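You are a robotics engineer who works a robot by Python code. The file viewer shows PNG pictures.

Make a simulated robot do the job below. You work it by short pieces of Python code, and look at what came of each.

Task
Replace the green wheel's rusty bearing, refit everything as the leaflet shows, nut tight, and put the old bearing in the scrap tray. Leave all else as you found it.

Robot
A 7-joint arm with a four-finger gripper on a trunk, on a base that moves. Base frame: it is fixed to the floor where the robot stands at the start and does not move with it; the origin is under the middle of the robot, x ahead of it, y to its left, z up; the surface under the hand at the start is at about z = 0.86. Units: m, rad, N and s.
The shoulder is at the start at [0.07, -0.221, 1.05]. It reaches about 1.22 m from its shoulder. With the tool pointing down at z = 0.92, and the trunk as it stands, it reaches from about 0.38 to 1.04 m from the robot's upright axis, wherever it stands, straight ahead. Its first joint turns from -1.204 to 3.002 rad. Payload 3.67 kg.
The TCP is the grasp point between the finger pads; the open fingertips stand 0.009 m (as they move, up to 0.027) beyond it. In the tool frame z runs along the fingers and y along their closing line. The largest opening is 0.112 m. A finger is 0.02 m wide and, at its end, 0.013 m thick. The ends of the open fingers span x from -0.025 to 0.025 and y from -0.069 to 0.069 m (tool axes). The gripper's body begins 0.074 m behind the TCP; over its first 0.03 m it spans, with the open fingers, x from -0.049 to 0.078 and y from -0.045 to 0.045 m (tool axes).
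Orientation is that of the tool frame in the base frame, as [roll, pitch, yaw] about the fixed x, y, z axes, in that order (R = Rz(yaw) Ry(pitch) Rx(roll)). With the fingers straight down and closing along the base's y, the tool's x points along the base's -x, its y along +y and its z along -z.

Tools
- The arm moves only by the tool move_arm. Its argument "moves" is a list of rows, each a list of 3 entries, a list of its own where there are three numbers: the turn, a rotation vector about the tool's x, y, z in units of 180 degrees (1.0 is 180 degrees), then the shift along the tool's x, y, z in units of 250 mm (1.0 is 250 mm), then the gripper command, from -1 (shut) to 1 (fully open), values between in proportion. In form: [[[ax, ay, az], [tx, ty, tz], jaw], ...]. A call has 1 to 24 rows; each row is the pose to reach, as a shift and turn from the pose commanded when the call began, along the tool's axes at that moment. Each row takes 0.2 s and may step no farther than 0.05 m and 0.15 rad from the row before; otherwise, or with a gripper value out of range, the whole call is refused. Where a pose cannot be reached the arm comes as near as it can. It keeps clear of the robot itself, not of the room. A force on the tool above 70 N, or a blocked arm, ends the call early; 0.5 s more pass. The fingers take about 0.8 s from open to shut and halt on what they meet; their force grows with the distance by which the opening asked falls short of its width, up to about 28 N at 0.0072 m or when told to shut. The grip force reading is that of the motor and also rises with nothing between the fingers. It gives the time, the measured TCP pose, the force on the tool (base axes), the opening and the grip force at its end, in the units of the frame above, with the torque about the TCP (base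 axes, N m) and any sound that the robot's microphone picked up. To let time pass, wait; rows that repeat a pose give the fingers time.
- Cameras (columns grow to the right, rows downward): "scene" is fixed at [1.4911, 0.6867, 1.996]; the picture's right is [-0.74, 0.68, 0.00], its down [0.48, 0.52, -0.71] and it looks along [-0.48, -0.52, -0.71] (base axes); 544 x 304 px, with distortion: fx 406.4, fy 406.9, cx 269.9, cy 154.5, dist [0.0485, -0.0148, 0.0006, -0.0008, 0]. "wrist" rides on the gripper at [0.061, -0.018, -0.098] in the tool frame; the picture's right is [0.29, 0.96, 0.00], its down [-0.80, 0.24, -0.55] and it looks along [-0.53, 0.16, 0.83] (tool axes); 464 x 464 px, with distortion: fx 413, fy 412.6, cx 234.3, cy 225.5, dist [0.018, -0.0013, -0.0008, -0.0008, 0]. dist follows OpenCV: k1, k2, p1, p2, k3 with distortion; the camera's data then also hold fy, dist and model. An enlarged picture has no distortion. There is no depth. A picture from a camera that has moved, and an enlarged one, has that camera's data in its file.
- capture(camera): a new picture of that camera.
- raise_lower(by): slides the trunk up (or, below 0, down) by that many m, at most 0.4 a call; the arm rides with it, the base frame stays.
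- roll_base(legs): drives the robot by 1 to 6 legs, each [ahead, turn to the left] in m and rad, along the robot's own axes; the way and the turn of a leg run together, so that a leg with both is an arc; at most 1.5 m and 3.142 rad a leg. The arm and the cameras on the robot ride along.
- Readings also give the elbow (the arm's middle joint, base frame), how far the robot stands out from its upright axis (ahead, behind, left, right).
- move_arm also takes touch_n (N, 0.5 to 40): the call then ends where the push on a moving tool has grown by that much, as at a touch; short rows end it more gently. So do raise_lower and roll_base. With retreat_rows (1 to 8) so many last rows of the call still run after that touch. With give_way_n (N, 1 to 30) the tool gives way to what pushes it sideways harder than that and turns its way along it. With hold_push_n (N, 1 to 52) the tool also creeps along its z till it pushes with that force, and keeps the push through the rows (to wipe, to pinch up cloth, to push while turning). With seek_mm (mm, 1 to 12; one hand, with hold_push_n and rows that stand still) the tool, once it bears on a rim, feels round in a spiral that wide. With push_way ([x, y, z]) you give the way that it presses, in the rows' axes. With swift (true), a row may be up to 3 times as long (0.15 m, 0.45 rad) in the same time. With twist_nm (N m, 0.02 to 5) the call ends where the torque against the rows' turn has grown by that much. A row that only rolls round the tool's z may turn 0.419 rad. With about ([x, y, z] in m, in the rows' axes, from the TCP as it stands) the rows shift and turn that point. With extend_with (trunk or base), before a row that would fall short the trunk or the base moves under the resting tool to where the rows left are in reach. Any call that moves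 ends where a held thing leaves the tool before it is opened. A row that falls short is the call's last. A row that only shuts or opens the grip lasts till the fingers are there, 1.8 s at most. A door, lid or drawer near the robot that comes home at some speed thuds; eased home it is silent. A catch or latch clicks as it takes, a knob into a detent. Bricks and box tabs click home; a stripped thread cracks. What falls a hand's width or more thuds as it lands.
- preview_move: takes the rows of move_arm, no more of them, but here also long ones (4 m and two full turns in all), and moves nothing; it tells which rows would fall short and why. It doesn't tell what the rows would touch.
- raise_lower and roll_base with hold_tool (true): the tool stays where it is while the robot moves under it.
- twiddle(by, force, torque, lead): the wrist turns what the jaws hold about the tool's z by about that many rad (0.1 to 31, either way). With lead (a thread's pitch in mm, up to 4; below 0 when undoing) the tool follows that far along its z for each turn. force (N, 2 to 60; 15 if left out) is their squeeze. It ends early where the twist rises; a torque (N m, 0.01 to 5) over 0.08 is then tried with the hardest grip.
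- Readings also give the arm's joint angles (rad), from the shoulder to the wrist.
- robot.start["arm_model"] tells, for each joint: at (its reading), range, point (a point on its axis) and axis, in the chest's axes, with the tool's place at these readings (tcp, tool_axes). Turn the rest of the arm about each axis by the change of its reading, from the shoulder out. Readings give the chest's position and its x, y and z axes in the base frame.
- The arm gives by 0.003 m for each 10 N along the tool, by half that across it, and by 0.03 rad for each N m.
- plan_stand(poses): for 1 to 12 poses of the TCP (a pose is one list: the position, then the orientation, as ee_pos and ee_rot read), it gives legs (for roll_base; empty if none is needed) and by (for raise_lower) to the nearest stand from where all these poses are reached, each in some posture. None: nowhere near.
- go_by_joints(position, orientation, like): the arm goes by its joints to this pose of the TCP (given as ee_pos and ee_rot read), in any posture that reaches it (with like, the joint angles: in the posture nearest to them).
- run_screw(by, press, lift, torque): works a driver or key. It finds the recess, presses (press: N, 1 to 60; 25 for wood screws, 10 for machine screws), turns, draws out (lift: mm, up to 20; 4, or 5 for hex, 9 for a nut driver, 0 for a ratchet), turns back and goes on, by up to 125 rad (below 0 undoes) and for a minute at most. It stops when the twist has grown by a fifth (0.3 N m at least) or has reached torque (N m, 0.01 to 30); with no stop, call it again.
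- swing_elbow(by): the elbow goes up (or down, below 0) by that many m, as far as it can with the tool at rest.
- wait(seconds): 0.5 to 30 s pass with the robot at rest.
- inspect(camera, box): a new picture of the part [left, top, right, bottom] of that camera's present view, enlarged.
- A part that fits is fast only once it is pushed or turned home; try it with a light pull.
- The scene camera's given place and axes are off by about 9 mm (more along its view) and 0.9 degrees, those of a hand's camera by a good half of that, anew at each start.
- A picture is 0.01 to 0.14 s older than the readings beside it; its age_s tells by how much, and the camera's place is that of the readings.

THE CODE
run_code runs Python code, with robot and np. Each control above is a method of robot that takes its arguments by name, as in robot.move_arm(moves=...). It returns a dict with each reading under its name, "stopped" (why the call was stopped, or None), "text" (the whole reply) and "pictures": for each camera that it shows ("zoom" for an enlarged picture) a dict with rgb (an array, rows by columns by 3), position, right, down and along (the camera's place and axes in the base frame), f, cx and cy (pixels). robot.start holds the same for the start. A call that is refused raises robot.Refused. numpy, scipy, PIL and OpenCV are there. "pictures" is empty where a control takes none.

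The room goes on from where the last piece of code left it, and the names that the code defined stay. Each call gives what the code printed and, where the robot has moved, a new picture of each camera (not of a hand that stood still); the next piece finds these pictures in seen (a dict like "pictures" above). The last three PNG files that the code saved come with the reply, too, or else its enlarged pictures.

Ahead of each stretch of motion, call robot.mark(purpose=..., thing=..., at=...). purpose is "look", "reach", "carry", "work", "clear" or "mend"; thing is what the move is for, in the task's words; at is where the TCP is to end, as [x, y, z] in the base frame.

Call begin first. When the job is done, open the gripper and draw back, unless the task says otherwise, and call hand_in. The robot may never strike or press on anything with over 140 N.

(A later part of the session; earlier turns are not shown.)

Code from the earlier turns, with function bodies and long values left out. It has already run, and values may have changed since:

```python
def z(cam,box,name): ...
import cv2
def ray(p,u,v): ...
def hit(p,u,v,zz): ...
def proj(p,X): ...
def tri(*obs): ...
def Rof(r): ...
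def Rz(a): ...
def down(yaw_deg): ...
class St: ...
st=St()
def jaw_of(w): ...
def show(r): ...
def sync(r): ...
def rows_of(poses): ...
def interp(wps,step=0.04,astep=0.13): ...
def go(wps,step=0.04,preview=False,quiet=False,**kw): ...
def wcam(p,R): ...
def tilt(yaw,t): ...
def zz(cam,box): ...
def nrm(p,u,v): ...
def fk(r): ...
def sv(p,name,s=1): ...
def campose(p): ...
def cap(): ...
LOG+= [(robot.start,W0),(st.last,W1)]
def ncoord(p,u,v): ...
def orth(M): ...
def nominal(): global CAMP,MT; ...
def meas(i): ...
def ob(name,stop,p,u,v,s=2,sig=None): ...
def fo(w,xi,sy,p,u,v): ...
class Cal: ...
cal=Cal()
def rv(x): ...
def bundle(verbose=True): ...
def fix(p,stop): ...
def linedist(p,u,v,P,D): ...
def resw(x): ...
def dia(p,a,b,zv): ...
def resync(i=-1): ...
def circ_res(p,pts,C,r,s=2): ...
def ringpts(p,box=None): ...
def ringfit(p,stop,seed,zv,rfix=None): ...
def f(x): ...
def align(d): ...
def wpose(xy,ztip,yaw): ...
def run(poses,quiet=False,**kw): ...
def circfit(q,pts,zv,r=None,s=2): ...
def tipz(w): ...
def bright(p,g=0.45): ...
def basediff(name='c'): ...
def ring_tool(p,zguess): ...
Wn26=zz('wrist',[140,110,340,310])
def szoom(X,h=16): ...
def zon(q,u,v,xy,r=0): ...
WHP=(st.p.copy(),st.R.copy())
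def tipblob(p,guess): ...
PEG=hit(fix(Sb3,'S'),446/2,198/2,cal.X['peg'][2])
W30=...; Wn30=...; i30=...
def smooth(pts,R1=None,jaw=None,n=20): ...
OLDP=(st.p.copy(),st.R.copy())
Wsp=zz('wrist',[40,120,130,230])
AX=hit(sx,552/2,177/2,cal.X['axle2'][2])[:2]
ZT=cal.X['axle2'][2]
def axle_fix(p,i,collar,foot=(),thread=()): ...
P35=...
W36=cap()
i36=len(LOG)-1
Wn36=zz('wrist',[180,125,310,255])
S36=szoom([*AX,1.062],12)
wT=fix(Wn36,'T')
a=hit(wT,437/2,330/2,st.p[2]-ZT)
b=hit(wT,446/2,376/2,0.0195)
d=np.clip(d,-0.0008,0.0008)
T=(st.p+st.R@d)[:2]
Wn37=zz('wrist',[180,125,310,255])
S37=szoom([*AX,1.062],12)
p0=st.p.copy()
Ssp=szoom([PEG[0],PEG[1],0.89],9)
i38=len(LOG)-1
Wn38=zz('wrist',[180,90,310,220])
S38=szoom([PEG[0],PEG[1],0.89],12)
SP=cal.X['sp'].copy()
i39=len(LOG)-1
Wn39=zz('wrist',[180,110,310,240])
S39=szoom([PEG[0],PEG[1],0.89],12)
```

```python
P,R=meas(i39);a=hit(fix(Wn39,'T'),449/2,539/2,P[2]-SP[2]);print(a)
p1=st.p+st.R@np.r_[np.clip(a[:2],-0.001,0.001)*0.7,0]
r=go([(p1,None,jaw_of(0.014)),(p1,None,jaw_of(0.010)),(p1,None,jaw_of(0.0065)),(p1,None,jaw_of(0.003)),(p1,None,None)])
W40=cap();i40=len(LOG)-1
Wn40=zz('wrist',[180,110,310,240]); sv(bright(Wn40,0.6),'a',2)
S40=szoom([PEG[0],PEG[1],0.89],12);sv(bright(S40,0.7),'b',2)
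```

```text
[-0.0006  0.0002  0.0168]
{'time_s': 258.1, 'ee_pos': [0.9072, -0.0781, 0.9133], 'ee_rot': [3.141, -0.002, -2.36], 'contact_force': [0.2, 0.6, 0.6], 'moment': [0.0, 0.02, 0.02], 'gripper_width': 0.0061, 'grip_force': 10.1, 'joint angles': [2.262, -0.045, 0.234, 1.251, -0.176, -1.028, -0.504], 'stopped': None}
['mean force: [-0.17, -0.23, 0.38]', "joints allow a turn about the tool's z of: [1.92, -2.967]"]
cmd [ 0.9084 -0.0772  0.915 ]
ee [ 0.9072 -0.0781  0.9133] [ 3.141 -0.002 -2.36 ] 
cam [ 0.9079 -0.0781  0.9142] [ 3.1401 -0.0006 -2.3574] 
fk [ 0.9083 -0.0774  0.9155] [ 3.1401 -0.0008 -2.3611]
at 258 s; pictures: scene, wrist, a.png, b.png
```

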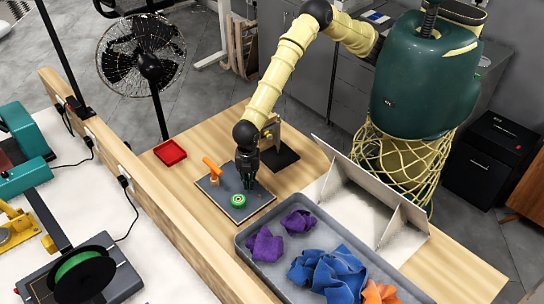

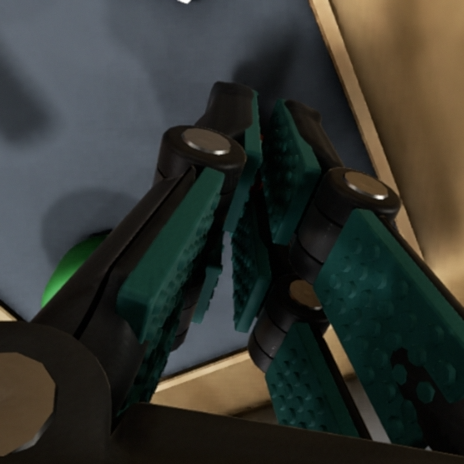

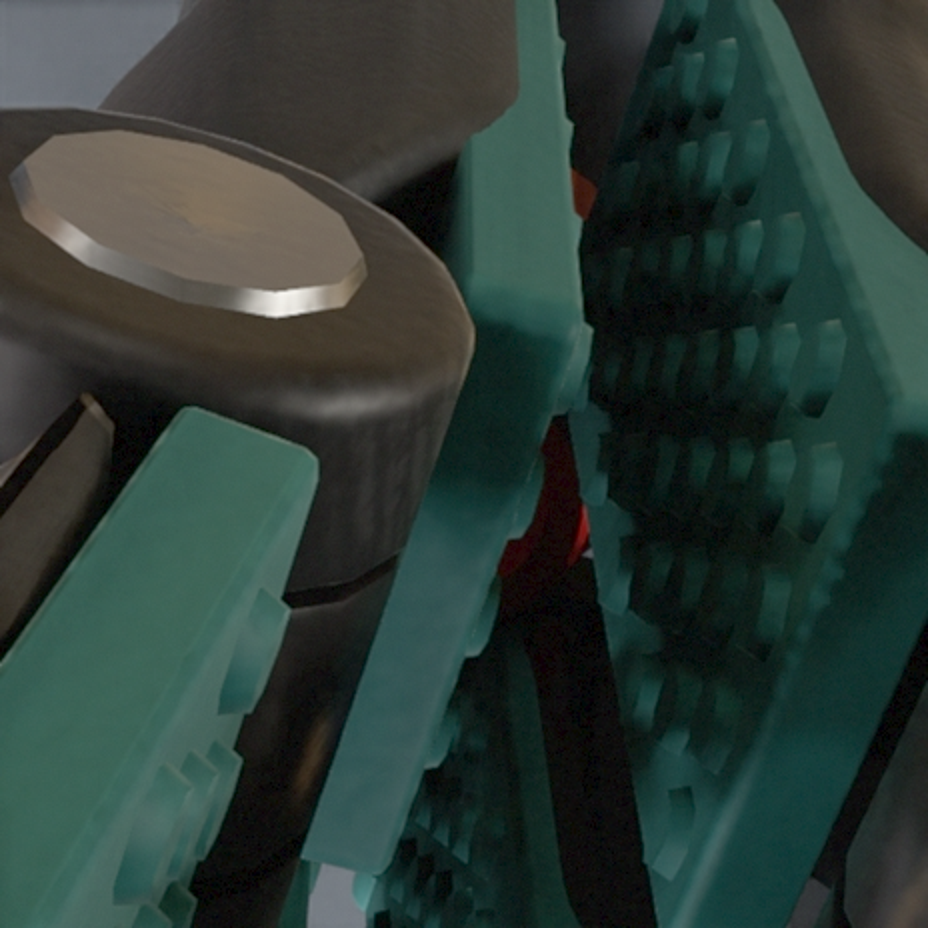

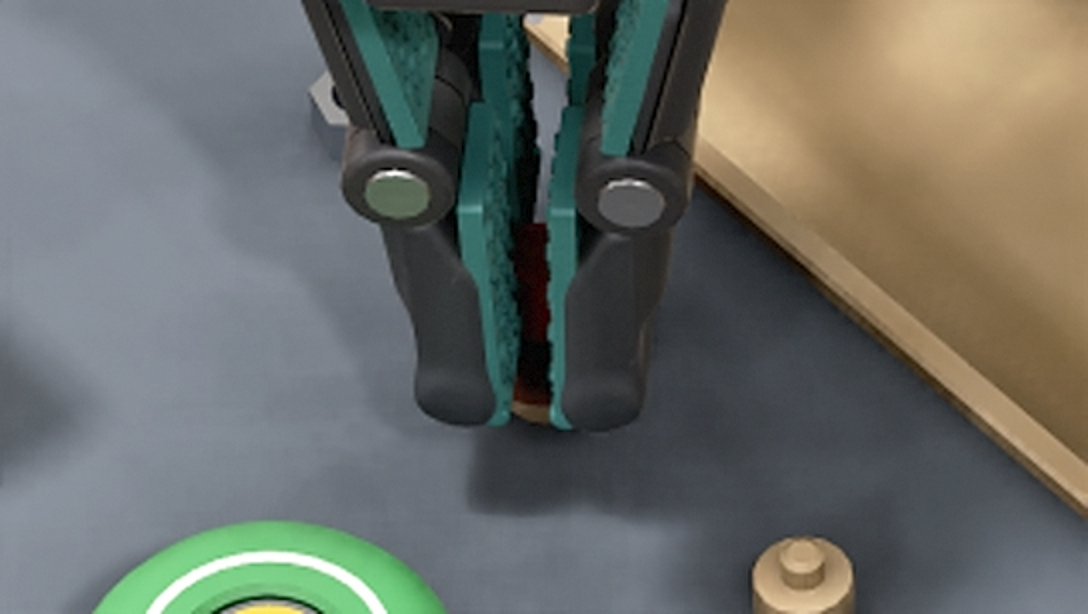

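```python
resync()
robot.mark(purpose='carry',thing='spacer',at=[AX[0],AX[1],1.080])
r=run(smooth([[0.907,-0.078,0.95],[0.895,-0.081,1.02],[0.84,-0.097,1.105],[0.76,-0.118,1.14],[0.724,-0.128,1.132],[*AX,1.1135]],down(45),n=18))
W41=cap();i41=len(LOG)-1
Wn41=zz('wrist',[180,70,310,200]); sv(bright(Wn41,0.6),'a',2)
S41=szoom([*AX,1.075],12);sv(bright(S41,0.7),'b',2)
P30=axle_fix(Wn30,i30,[(492,0),(525,35),(538,85),(530,130),(495,180)],[(388,36),(415,27),(450,32)]);print(P30[0])
P,R=meas(i36);a=hit(fix(Wn36,i36),437/2,330/2,ZT);P36=(P+np.r_[AX-a[:2],0],R);print(P36[0])
def match(Wa,Pa,Wb,Pb,uv,zv,h=9):
    qa,qb=fix(Wa,Pa),fix(Wb,Pb);X=hit(qa,uv[0]+.5,uv[1]+.5,zv);g=proj(qb,X)[0]-0.5
    ga,gb=[cv2.cvtColor(w['rgb'],cv2.COLOR_RGB2GRAY) for w in(Wa,Wb)]
    s=8;t=cv2.resize(ga[uv[1]-h:uv[1]+h+1,uv[0]-h:uv[0]+h+1],None,fx=s,fy=s,interpolation=cv2.INTER_CUBIC)
    gi=np.round(g).astype(int);m=h+8
    b=cv2.resize(gb[gi[1]-m:gi[1]+m+1,gi[0]-m:gi[0]+m+1],None,fx=s,fy=s,interpolation=cv2.INTER_CUBIC)
    rr=cv2.matchTemplate(b,t,cv2.TM_CCOEFF_NORMED);_,sc,_,loc=cv2.minMaxLoc(rr)
    f=gi+np.array(loc)/s-8
    return (X-hit(qb,f[0]+.5,f[1]+.5,zv))[:2],round(sc,2)
P41=meas(i41);print(P41[0])
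print('30/36',match(W36,P36,W30,P30,(168,66),0.97))
for Wa,Pa,uv in[(W36,P36,(168,66)),(W30,P30,(170,60))]: print(P41[0][:2]+match(Wa,Pa,W41,P41,uv,0.97)[0]-AX)
```

```text
pose [ 0.9078 -0.0779  0.9143] [ 3.1404 -0.0011 -2.3595]
{'time_s': 262.0, 'ee_pos': [0.7198, -0.131, 1.1136], 'ee_rot': [3.142, 0.002, -2.35], 'contact_force': [0.5, 0.1, 0.1], 'moment': [0.0, -0.03, 0.01], 'gripper_width': 0.0061, 'grip_force': 10.5, 'joint angles': [2.77, 0.072, 0.244, 1.703, -0.171, -1.096, -0.508], 'stopped': None}
["joints allow a turn about the tool's z of: [1.396, -3.142]"]
cmd [ 0.7193 -0.1294  1.1135]
ee [ 0.7198 -0.131   1.1136] [ 3.142  0.002 -2.35 ] 
cam [ 0.7204 -0.1317  1.1136] [-3.1415  0.0016 -2.3523] 
fk [ 0.721  -0.1312  1.114 ] [ 3.1412  0.0019 -2.3515]
axle seen [ 0.7198 -0.1287] [-0.13  0.05  0.   -0.09 -0.17 -0.29 -0.03  0.26]
[ 0.7184 -0.1289  1.1124]
[ 0.7192 -0.129   1.1047]
[ 0.7204 -0.1313  1.1137]
30/36 (array([0.0004, 0.0005]), 0.99)
[ 0.0014 -0.0022]
[ 0.001  -0.0027]
at 262 s; pictures: scene, wrist, a.png, b.png
```

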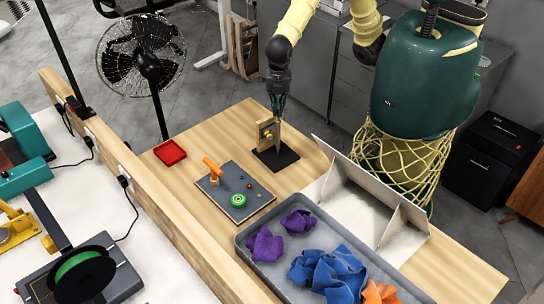

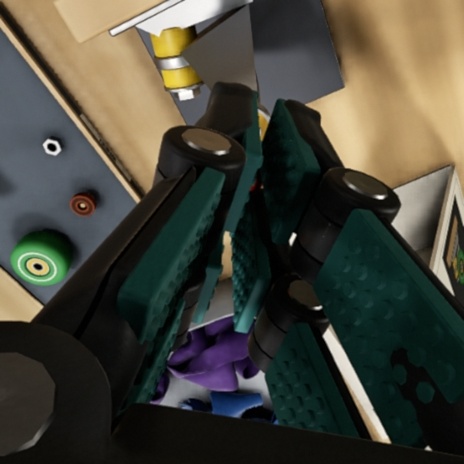

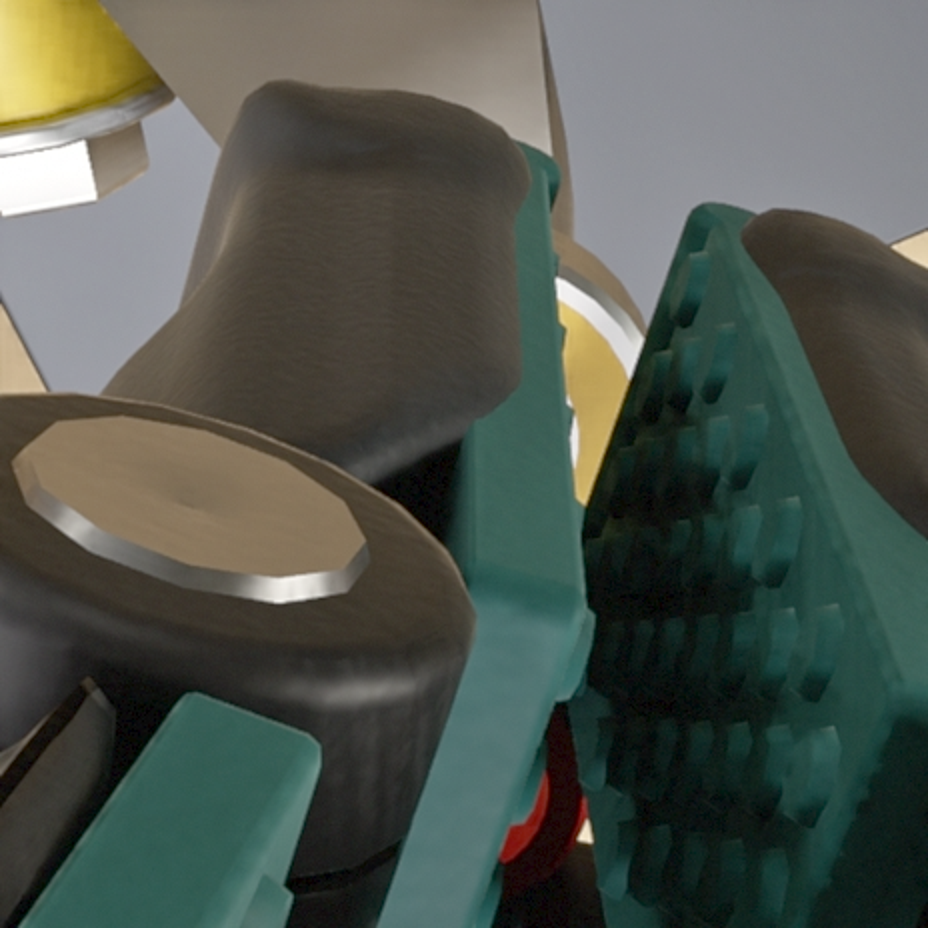

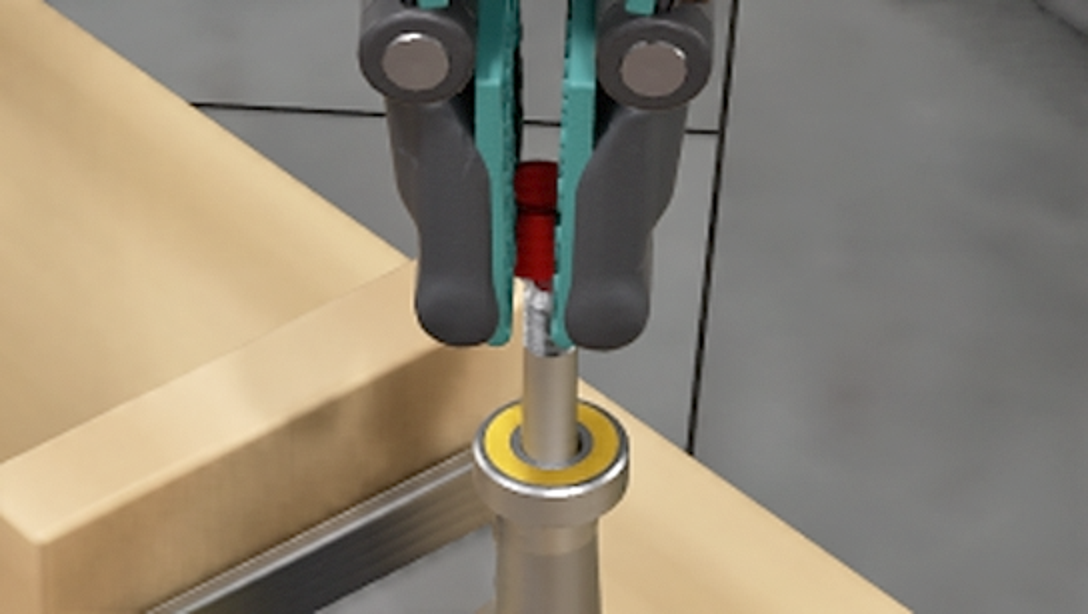

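```python
st.p,st.R=np.r_[AX+[0.0011,-0.0021],P41[0][2]],P41[1]
r=go([([*AX,1.1105],st.R,None,0.002)],quiet=True)
W42=cap();i42=len(LOG)-1;P42=meas(i42)
for Wa,Pa,uv in[(W36,P36,(168,66)),(W30,P30,(170,60))]: print(P42[0][:2]+match(Wa,Pa,W42,P42,uv,0.97)[0]-AX)
print(P42[0][:2]-AX)
S42=szoom([*AX,1.083],8);sv(bright(S42,0.7),'b',2)
```

```text
ee [ 0.7181 -0.1276  1.1101] [ 3.142  0.002 -2.35 ] 
cam [ 0.7184 -0.1274  1.1096] [-3.1409  0.0011 -2.3529] 
fk [ 0.7183 -0.1268  1.1102] [ 3.1411  0.0019 -2.3508]
[-0.0013  0.0011]
[-0.0016  0.0006]
[-0.001   0.0021]
at 263 s; pictures: scene, wrist, b.png
```

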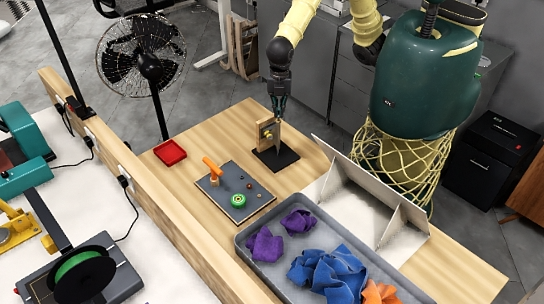

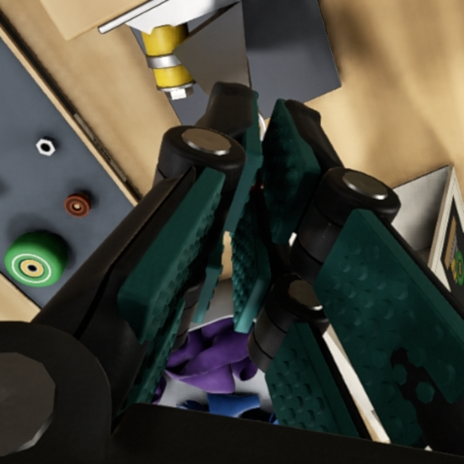

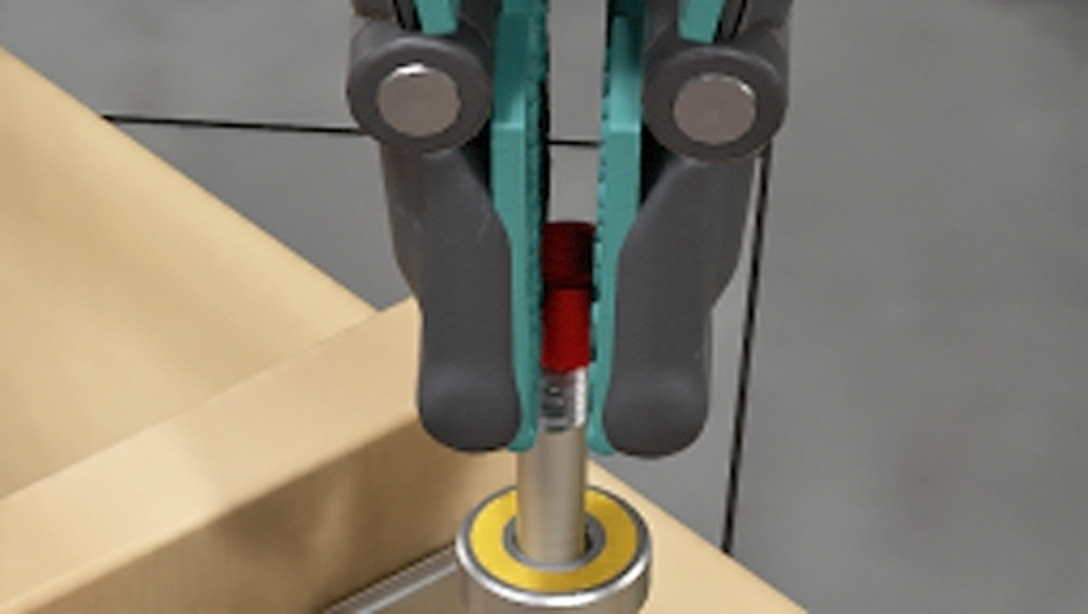

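```python
def scene_y(p,a,b,P,w):
    # sideways place of the hand from the two finger-joint screws (on the face x=-0.026)
    q=fix(p,'S');Pp,R=P;out=[]
    for u,v in(a,b):
        o,d=ray(q,u/2,v/2);o=R.T@(o-Pp);d=R.T@d;out.append(o+d*(-0.026-o[0])/d[0])
    m=np.mean(out,0);ax=R.T@(np.r_[AX,ZT]-Pp)
    return round(ax[1]-m[1],5),round(m[2]-tipz(w),4)
print('axle y in tool: 36',scene_y(S36,(385,50),(715,61),P36,0.019),'41',scene_y(S41,(415,60),(654,66),P41,0.006),'42',scene_y(S42,(418,100),(715,107),P42,0.006))
ey=scene_y(S42,(418,100),(715,107),P42,0.006)[0]-(scene_y(S36,(385,50),(715,61),P36,0.019)[0]+0.0005);print(ey)
r=go([(st.p+st.R@[0,ey*0.55,0.0005],None,None)],quiet=True)
W43=cap();i43=len(LOG)-1;P43=meas(i43)
for Wa,Pa,uv in[(W36,P36,(168,66)),(W30,P30,(170,60))]: print(P43[0][:2]+match(Wa,Pa,W43,P43,uv,0.97)[0]-AX)
print(P43[0][:2]-AX)
S43=szoom([*AX,1.083],8);sv(bright(S43,0.7),'b',2)
```

```text
axle y in tool: 36 (np.float64(-0.00058), np.float64(-0.0493)) 41 (np.float64(0.00179), np.float64(-0.0504)) 42 (np.float64(-0.00192), np.float64(-0.0504))
-0.00184
ee [ 0.7183 -0.129   1.1088] [ 3.142  0.002 -2.35 ] 
cam [ 0.7198 -0.1296  1.1098] [-3.1402  0.004  -2.3501] 
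fk [ 0.7195 -0.128   1.1108] [-3.1408  0.003  -2.352 ]
[-0.0005  0.0003]
[-0.001  -0.0002]
[-0.0001  0.0006]
at 263 s; pictures: scene, wrist, b.png
```

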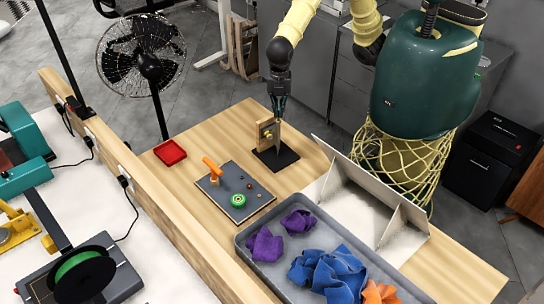

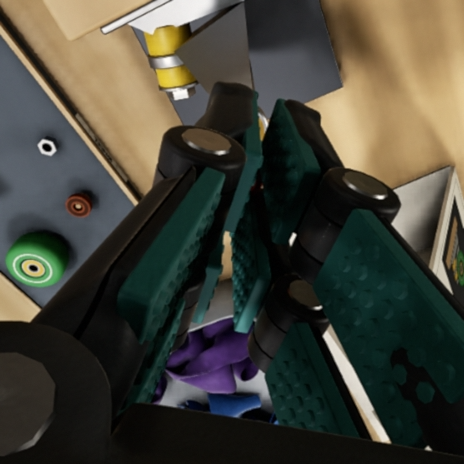

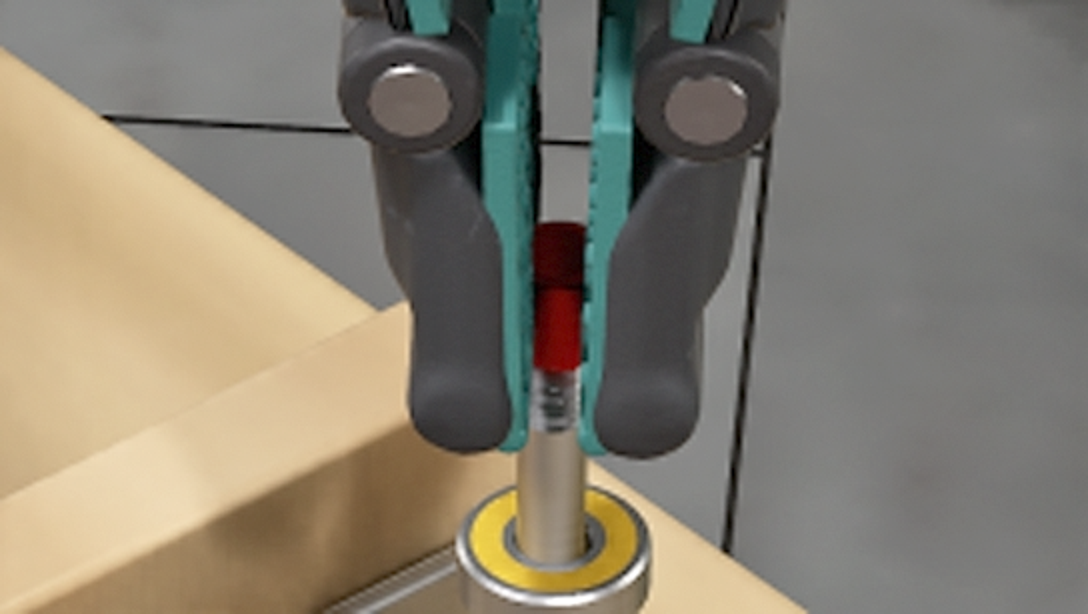

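```python
print(scene_y(S43,(409,101),(706,108),P43,0.006))
p1=st.p+st.R@[-0.0002,-0.0007,0];z0=P43[0][2];dz=st.p[2]-z0
r=go([(p1-[0,0,0.001],None,None),([p1[0],p1[1],1.102+dz],None,None,0.0015),([p1[0],p1[1],1.083+dz],None,None,0.004),([p1[0],p1[1],1.077+dz],None,None,0.0012)],touch_n=4)
W44=cap();i44=len(LOG)-1;P44=meas(i44)
S44=szoom([*AX,1.07],10);sv(bright(S44,0.7),'b',2)
Wn44=zz('wrist',[180,125,310,255]); sv(bright(Wn44,0.6),'a',2)
```

```text
(np.float64(-0.0009), np.float64(-0.05))
{'time_s': 267.2, 'ee_pos': [0.7176, -0.1296, 1.0797], 'ee_rot': [3.142, 0.002, -2.35], 'contact_force': [-1.2, -0.6, 0.3], 'moment': [-0.02, 0.03, 0.02], 'gripper_width': 0.0061, 'grip_force': 10.0, 'joint angles': [2.745, 0.066, 0.241, 1.74, -0.176, -1.033, -0.501], 'stopped': "stopped in row 17: the force on the tool changed by as much as was asked; the commanded pose now lies on the row's line, as far along as the tool got"}
["joints allow a turn about the tool's z of: [1.396, -3.142]", "stopped in row 17: the force on the tool changed by as much as was asked; the commanded pose now lies on the row's line, as far along as the tool got"]
cmd [ 0.7176 -0.1296  1.0797]
ee [ 0.7176 -0.1296  1.0797] [ 3.142  0.002 -2.35 ] 
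cam [ 0.7193 -0.129   1.0806] [ 3.1407  0.0014 -2.3504] 
fk [ 0.7199 -0.1288  1.0812] [-3.1411  0.0022 -2.351 ]
at 267 s; pictures: scene, wrist, b.png, a.png
```

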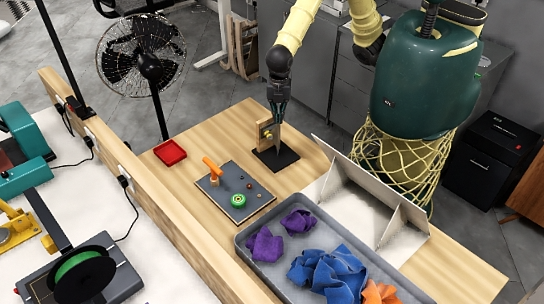

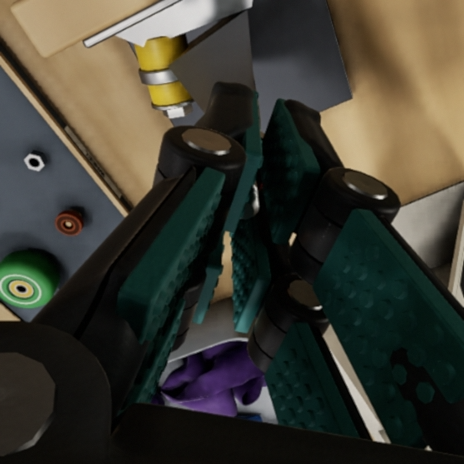

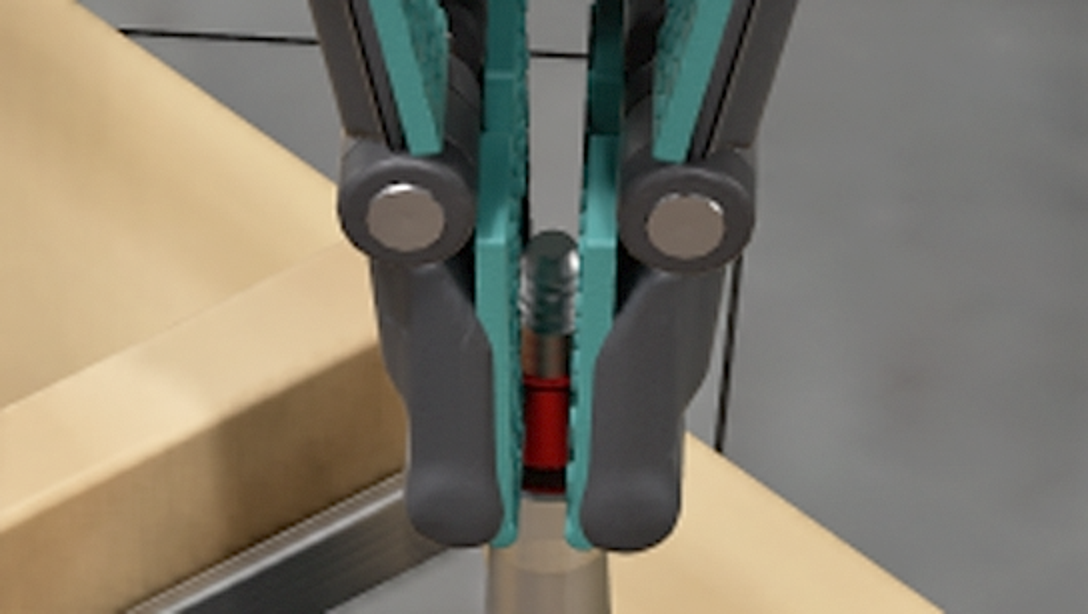

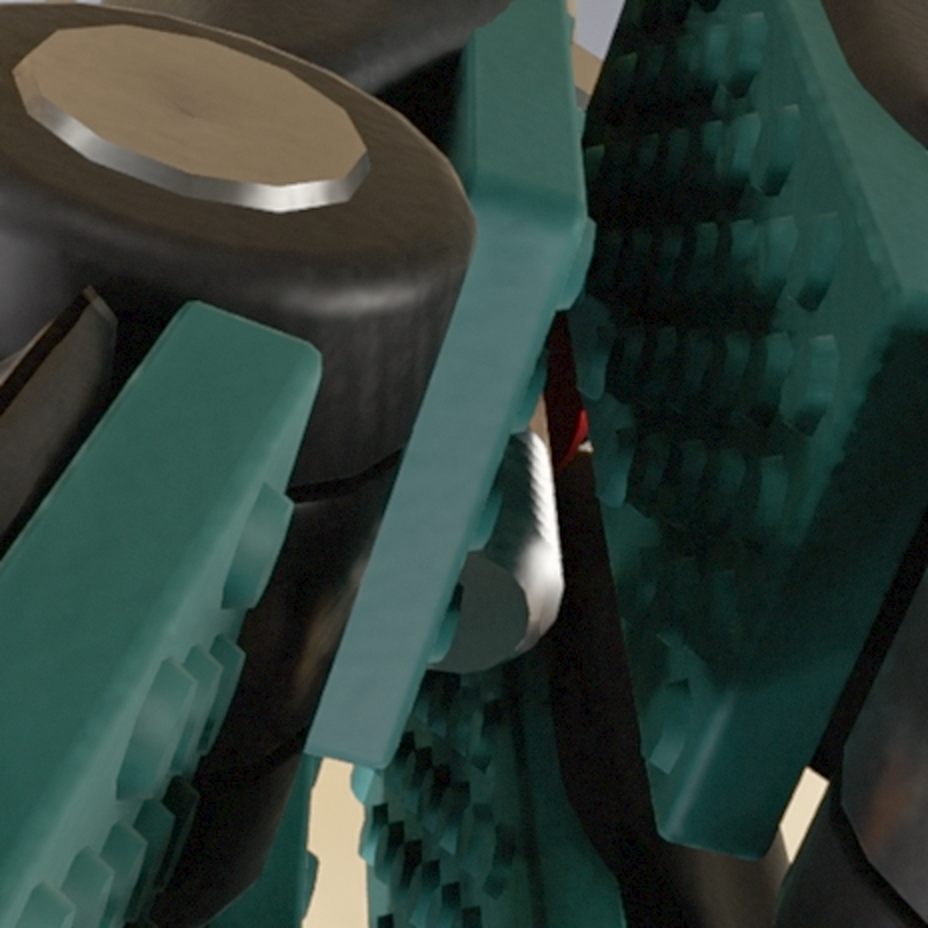

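```python
resync();p0=st.p.copy()
robot.mark(purpose='clear',thing='spacer',at=(p0+[0,0,0.036]).tolist())
r=go([(p0,None,jaw_of(0.024)),(p0+[0,0,0.036],None,jaw_of(0.03),0.018)],quiet=True)
WH=WHP[0][:2].copy()
robot.mark(purpose='reach',thing='green wheel',at=[WH[0],WH[1],0.899])
ps=smooth([[0.78,-0.111,1.122],[0.90,-0.074,1.08],[0.97,-0.053,1.0],[0.981,-0.049,0.95],[*WH,0.912]],down(20),jaw_of(0.072),n=15)
ps=[(p,R,min(jaw_of(0.07),j+0.15)) for p,R,j in ps]
r=run(ps)
W45=cap();i45=len(LOG)-1
Wn45=zz('wrist',[140,85,340,285]); sv(Wn45,'a',2)
Sax3=szoom([*AX,1.062],9);sv(Sax3,'b',2)
```

```text
pose [ 0.7189 -0.1291  1.0805] [-3.1416  0.0019 -2.3505]
{'time_s': 272.4, 'ee_pos': [0.9833, -0.0496, 0.9132], 'ee_rot': [3.14, 0.001, -2.796], 'contact_force': [-0.5, -0.2, 0.4], 'moment': [0.0, 0.01, -0.01], 'gripper_width': 0.0692, 'grip_force': 0.0, 'joint angles': [2.098, -0.138, 0.143, 0.902, -0.058, -1.192, -0.134], 'stopped': None}
["joints allow a turn about the tool's z of: [2.618, -3.142]"]
cmd [ 0.9821 -0.0487  0.912 ]
ee [ 0.9833 -0.0496  0.9132] [ 3.14   0.001 -2.796] 
cam [ 0.9828 -0.0506  0.9138] [ 3.1388  0.0016 -2.7961] 
fk [ 0.9833 -0.049   0.9137] [ 3.1408  0.0001 -2.7953]
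at 272 s; pictures: scene, wrist, a.png, b.png
```

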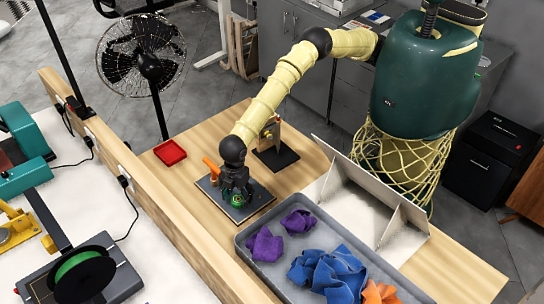

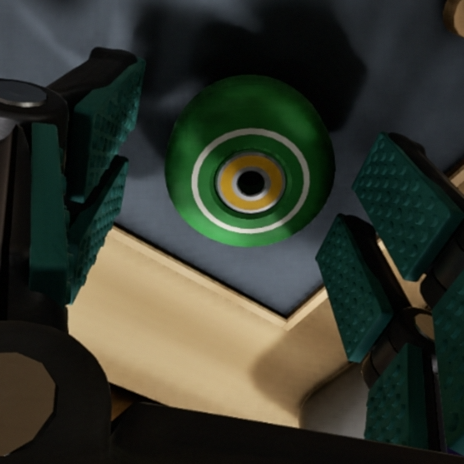

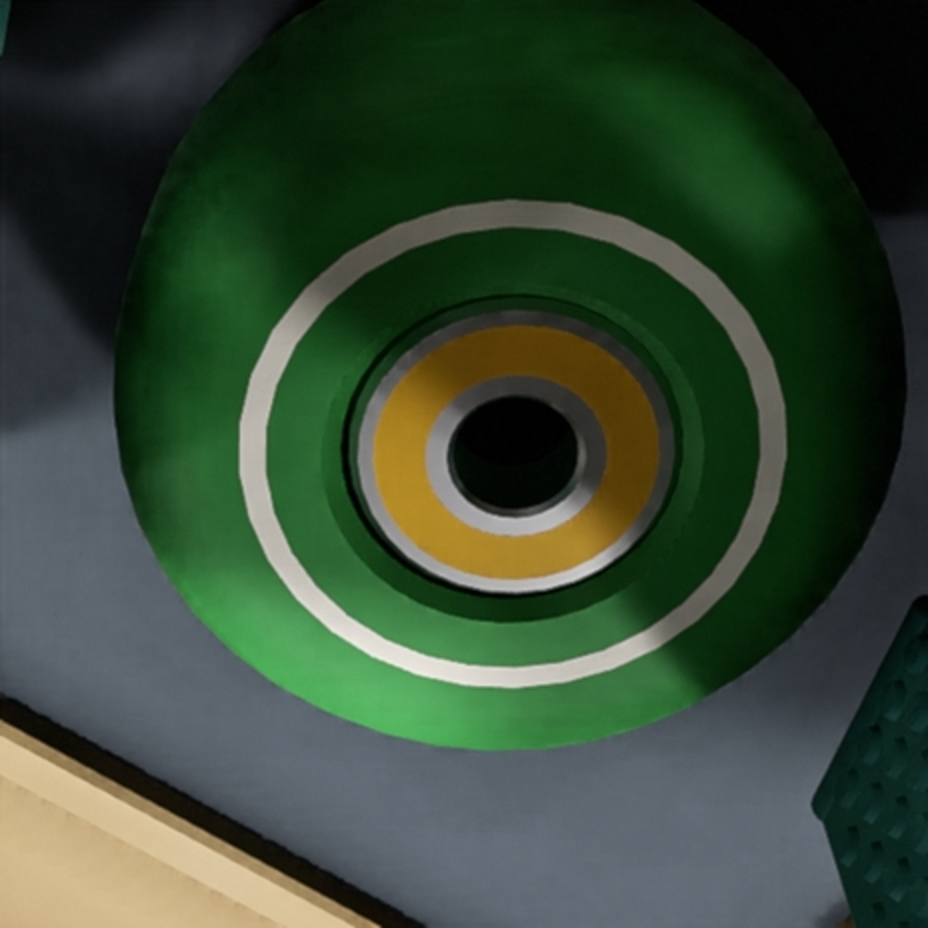

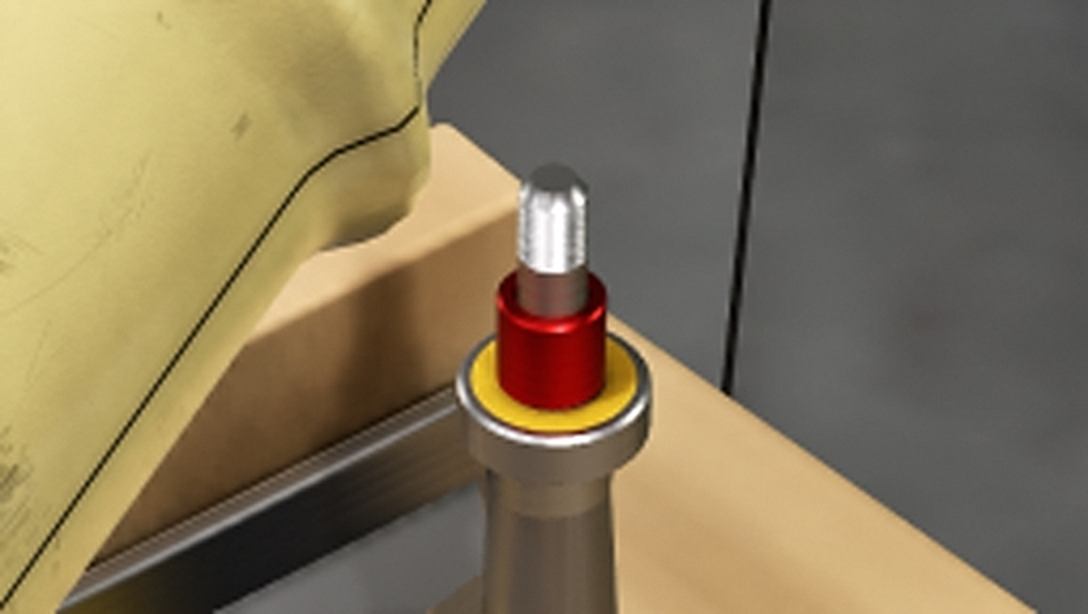

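```python
def ringpts(p,box=None):
    im=p['rgb'].astype(float); m=(im[...,0]>0.8*im[...,1])&(im[...,2]>0.65*im[...,1])&(im[...,0]>45)
    n,lab,stt,_=cv2.connectedComponentsWithStats(m.astype(np.uint8)); return lab,stt
c=ring_tool(Wn45,0.0165);print(c,ring_tool(Wn26,0.003))
resync()
assert np.abs(c[:2]).max()<0.004
T=(st.p+st.R@c[:3])[:2]
r=go([([*T,0.8992],down(20),jaw_of(0.060),0.005)],quiet=True);p1=st.p.copy()
r=go([(p1,None,jaw_of(0.056)),(p1,None,jaw_of(0.052)),(p1,None,jaw_of(0.048)),(p1,None,None)])
W46=cap();Wn46=zz('wrist',[140,110,340,310]);print(ring_tool(Wn46,0.003))
if 0.050<r['gripper_width']<0.055:
    resync()
    robot.mark(purpose='carry',thing='green wheel',at=[AX[0],AX[1],1.073])
    r=run(smooth([[0.981,-0.049,0.94],[0.96,-0.055,1.02],[0.88,-0.08,1.11],[0.77,-0.113,1.145],[0.725,-0.128,1.137],[*AX,1.117]],down(45),n=21))
    W47=cap();i47=len(LOG)-1;P47=meas(i47)
    Wn47=zz('wrist',[140,110,340,310]);print(ring_tool(Wn47,0.003));sv(Wn47,'a',2)
    S47=szoom([*AX,1.095],13);sv(S47,'b',2)
    for Wa,Pa,uv in[(W36,P36,(168,66)),(W30,P30,(170,60)),(W36,P36,(118,28)),(W30,P30,(120,25))]: 
        m=match(Wa,Pa,W47,P47,uv,0.97 if uv[0]>150 else 0.995);print(P47[0][:2]+m[0]-AX,m[1])
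    print(P47[0][:2]-AX)
```

```text
[ 0.0003  0.0023  0.0167 -0.     -0.    ] [-0.0002 -0.0001  0.0024 -0.0001 -0.    ]
pose [ 0.9832 -0.0497  0.9136] [ 3.1399  0.0009 -2.7958]
{'time_s': 274.8, 'ee_pos': [0.9814, -0.0494, 0.8969], 'ee_rot': [3.138, 0.0, -2.796], 'contact_force': [-1.7, 1.9, 0.7], 'moment': [0.0, 0.01, 0.02], 'gripper_width': 0.0524, 'grip_force': 13.1, 'joint angles': [2.087, -0.14, 0.143, 0.913, -0.058, -1.171, -0.133], 'stopped': None}
['mean force: [-0.08, 0.02, 0.44]', "joints allow a turn about the tool's z of: [2.618, -3.142]"]
cmd [ 0.9821 -0.0476  0.8992]
ee [ 0.9814 -0.0494  0.8969] [ 3.138  0.    -2.796] 
cam [ 0.9825 -0.0484  0.8988] [ 3.1365 -0.0002 -2.7966] 
fk [ 0.982  -0.047   0.8985] [ 3.1393 -0.0007 -2.7939]
[-0.0003 -0.      0.0013 -0.0001 -0.    ]
pose [ 0.982  -0.0483  0.8981] [ 3.1379 -0.0003 -2.7955]
{'time_s': 279.3, 'ee_pos': [0.7183, -0.1287, 1.1158], 'ee_rot': [-3.141, -0.003, -2.357], 'contact_force': [0.7, -0.4, -0.8], 'moment': [0.01, 0.0, -0.02], 'gripper_width': 0.0524, 'grip_force': 13.3, 'joint angles': [2.773, 0.063, 0.246, 1.7, -0.166, -1.105, -0.503], 'stopped': None}
["joints allow a turn about the tool's z of: [1.396, -3.142]"]
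cmd [ 0.7193 -0.1294  1.117 ]
ee [ 0.7183 -0.1287  1.1158] [-3.141 -0.003 -2.357] 
cam [ 0.7187 -0.1275  1.1162] [ 3.1411 -0.0028 -2.3564] 
fk [ 0.7191 -0.1271  1.1167] [-3.141  -0.0042 -2.3542]
[-0.0003 -0.0001  0.0013 -0.0001 -0.    ]
[0.0027 0.    ] 0.6
[ 0.0019 -0.0002] 0.75
[-0.0005  0.0009] 0.98
[-0.0007  0.0005] 0.99
[-0.0005  0.0016]
at 279 s; pictures: scene, wrist, a.png, b.png
```

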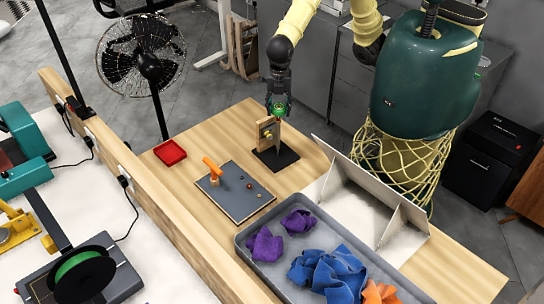

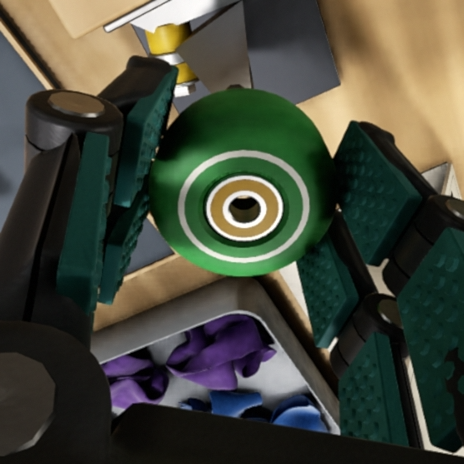

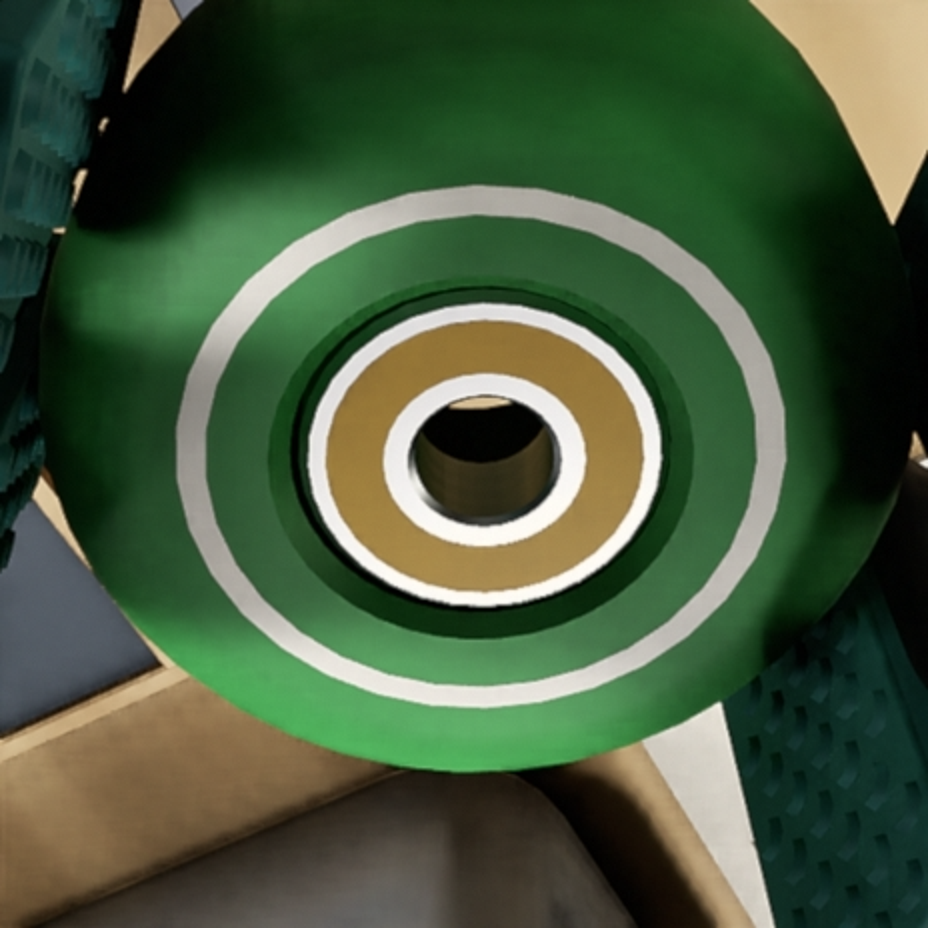

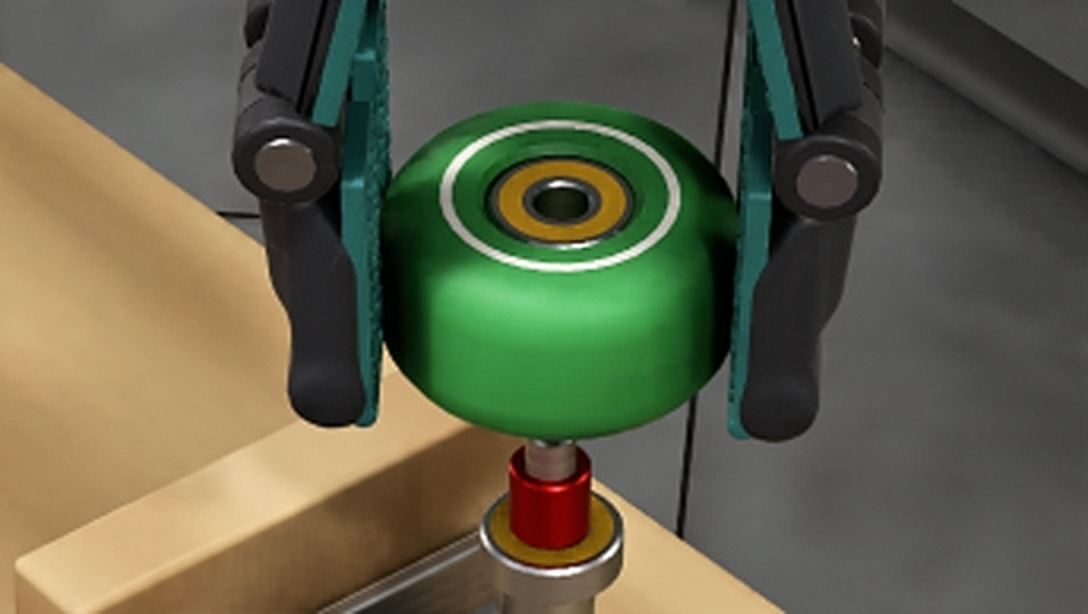

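```python
b=hit(fix(S47,'S'),561/2,201/2,P47[0][2]-0.0025);print(b[:2]-AX,(b[:2]-AX)@[-0.707,0.707],scene_y(S47,(286,164),(826,180),P47,0.052))
st.p,st.R=np.r_[AX+[-0.0005,0.0009],P47[0][2]],P47[1]
r=go([([*AX,1.108],st.R,None,0.004),([*AX,1.0895],None,None,0.004)],touch_n=4)
W48=cap();i48=len(LOG)-1;P48=meas(i48)
Wn48=zz('wrist',[200,165,290,255]);sv(bright(Wn48,0.6),'a',2)
S48=szoom([*AX,1.075],13);sv(S48,'b',2)
for Wa,Pa,uv in[(W36,P36,(118,28)),(W30,P30,(120,25))]: 
    m=match(Wa,Pa,W48,P48,uv,0.995);print(P48[0][:2]+m[0]-AX,m[1])
```

```text
[-0.0007  0.0013] 0.0013885654605647695 (np.float64(-0.0013), np.float64(-0.0497))
{'time_s': 281.4, 'ee_pos': [0.7202, -0.1296, 1.0884], 'ee_rot': [-3.141, -0.003, -2.357], 'contact_force': [0.1, -0.2, -0.5], 'moment': [0.01, -0.02, -0.02], 'gripper_width': 0.0524, 'grip_force': 12.9, 'joint angles': [2.751, 0.061, 0.241, 1.728, -0.171, -1.054, -0.499], 'stopped': None}
["joints allow a turn about the tool's z of: [1.396, -3.142]"]
cmd [ 0.7193 -0.1294  1.0895]
ee [ 0.7202 -0.1296  1.0884] [-3.141 -0.003 -2.357] 
cam [ 0.7198 -0.1295  1.0895] [-3.141  -0.0043 -2.3568] 
fk [ 0.7201 -0.1277  1.0897] [-3.141  -0.0033 -2.3554]
[0.0009 0.    ] 0.97
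[ 0.001  -0.0004] 0.95
at 281 s; pictures: scene, wrist, a.png, b.png
```

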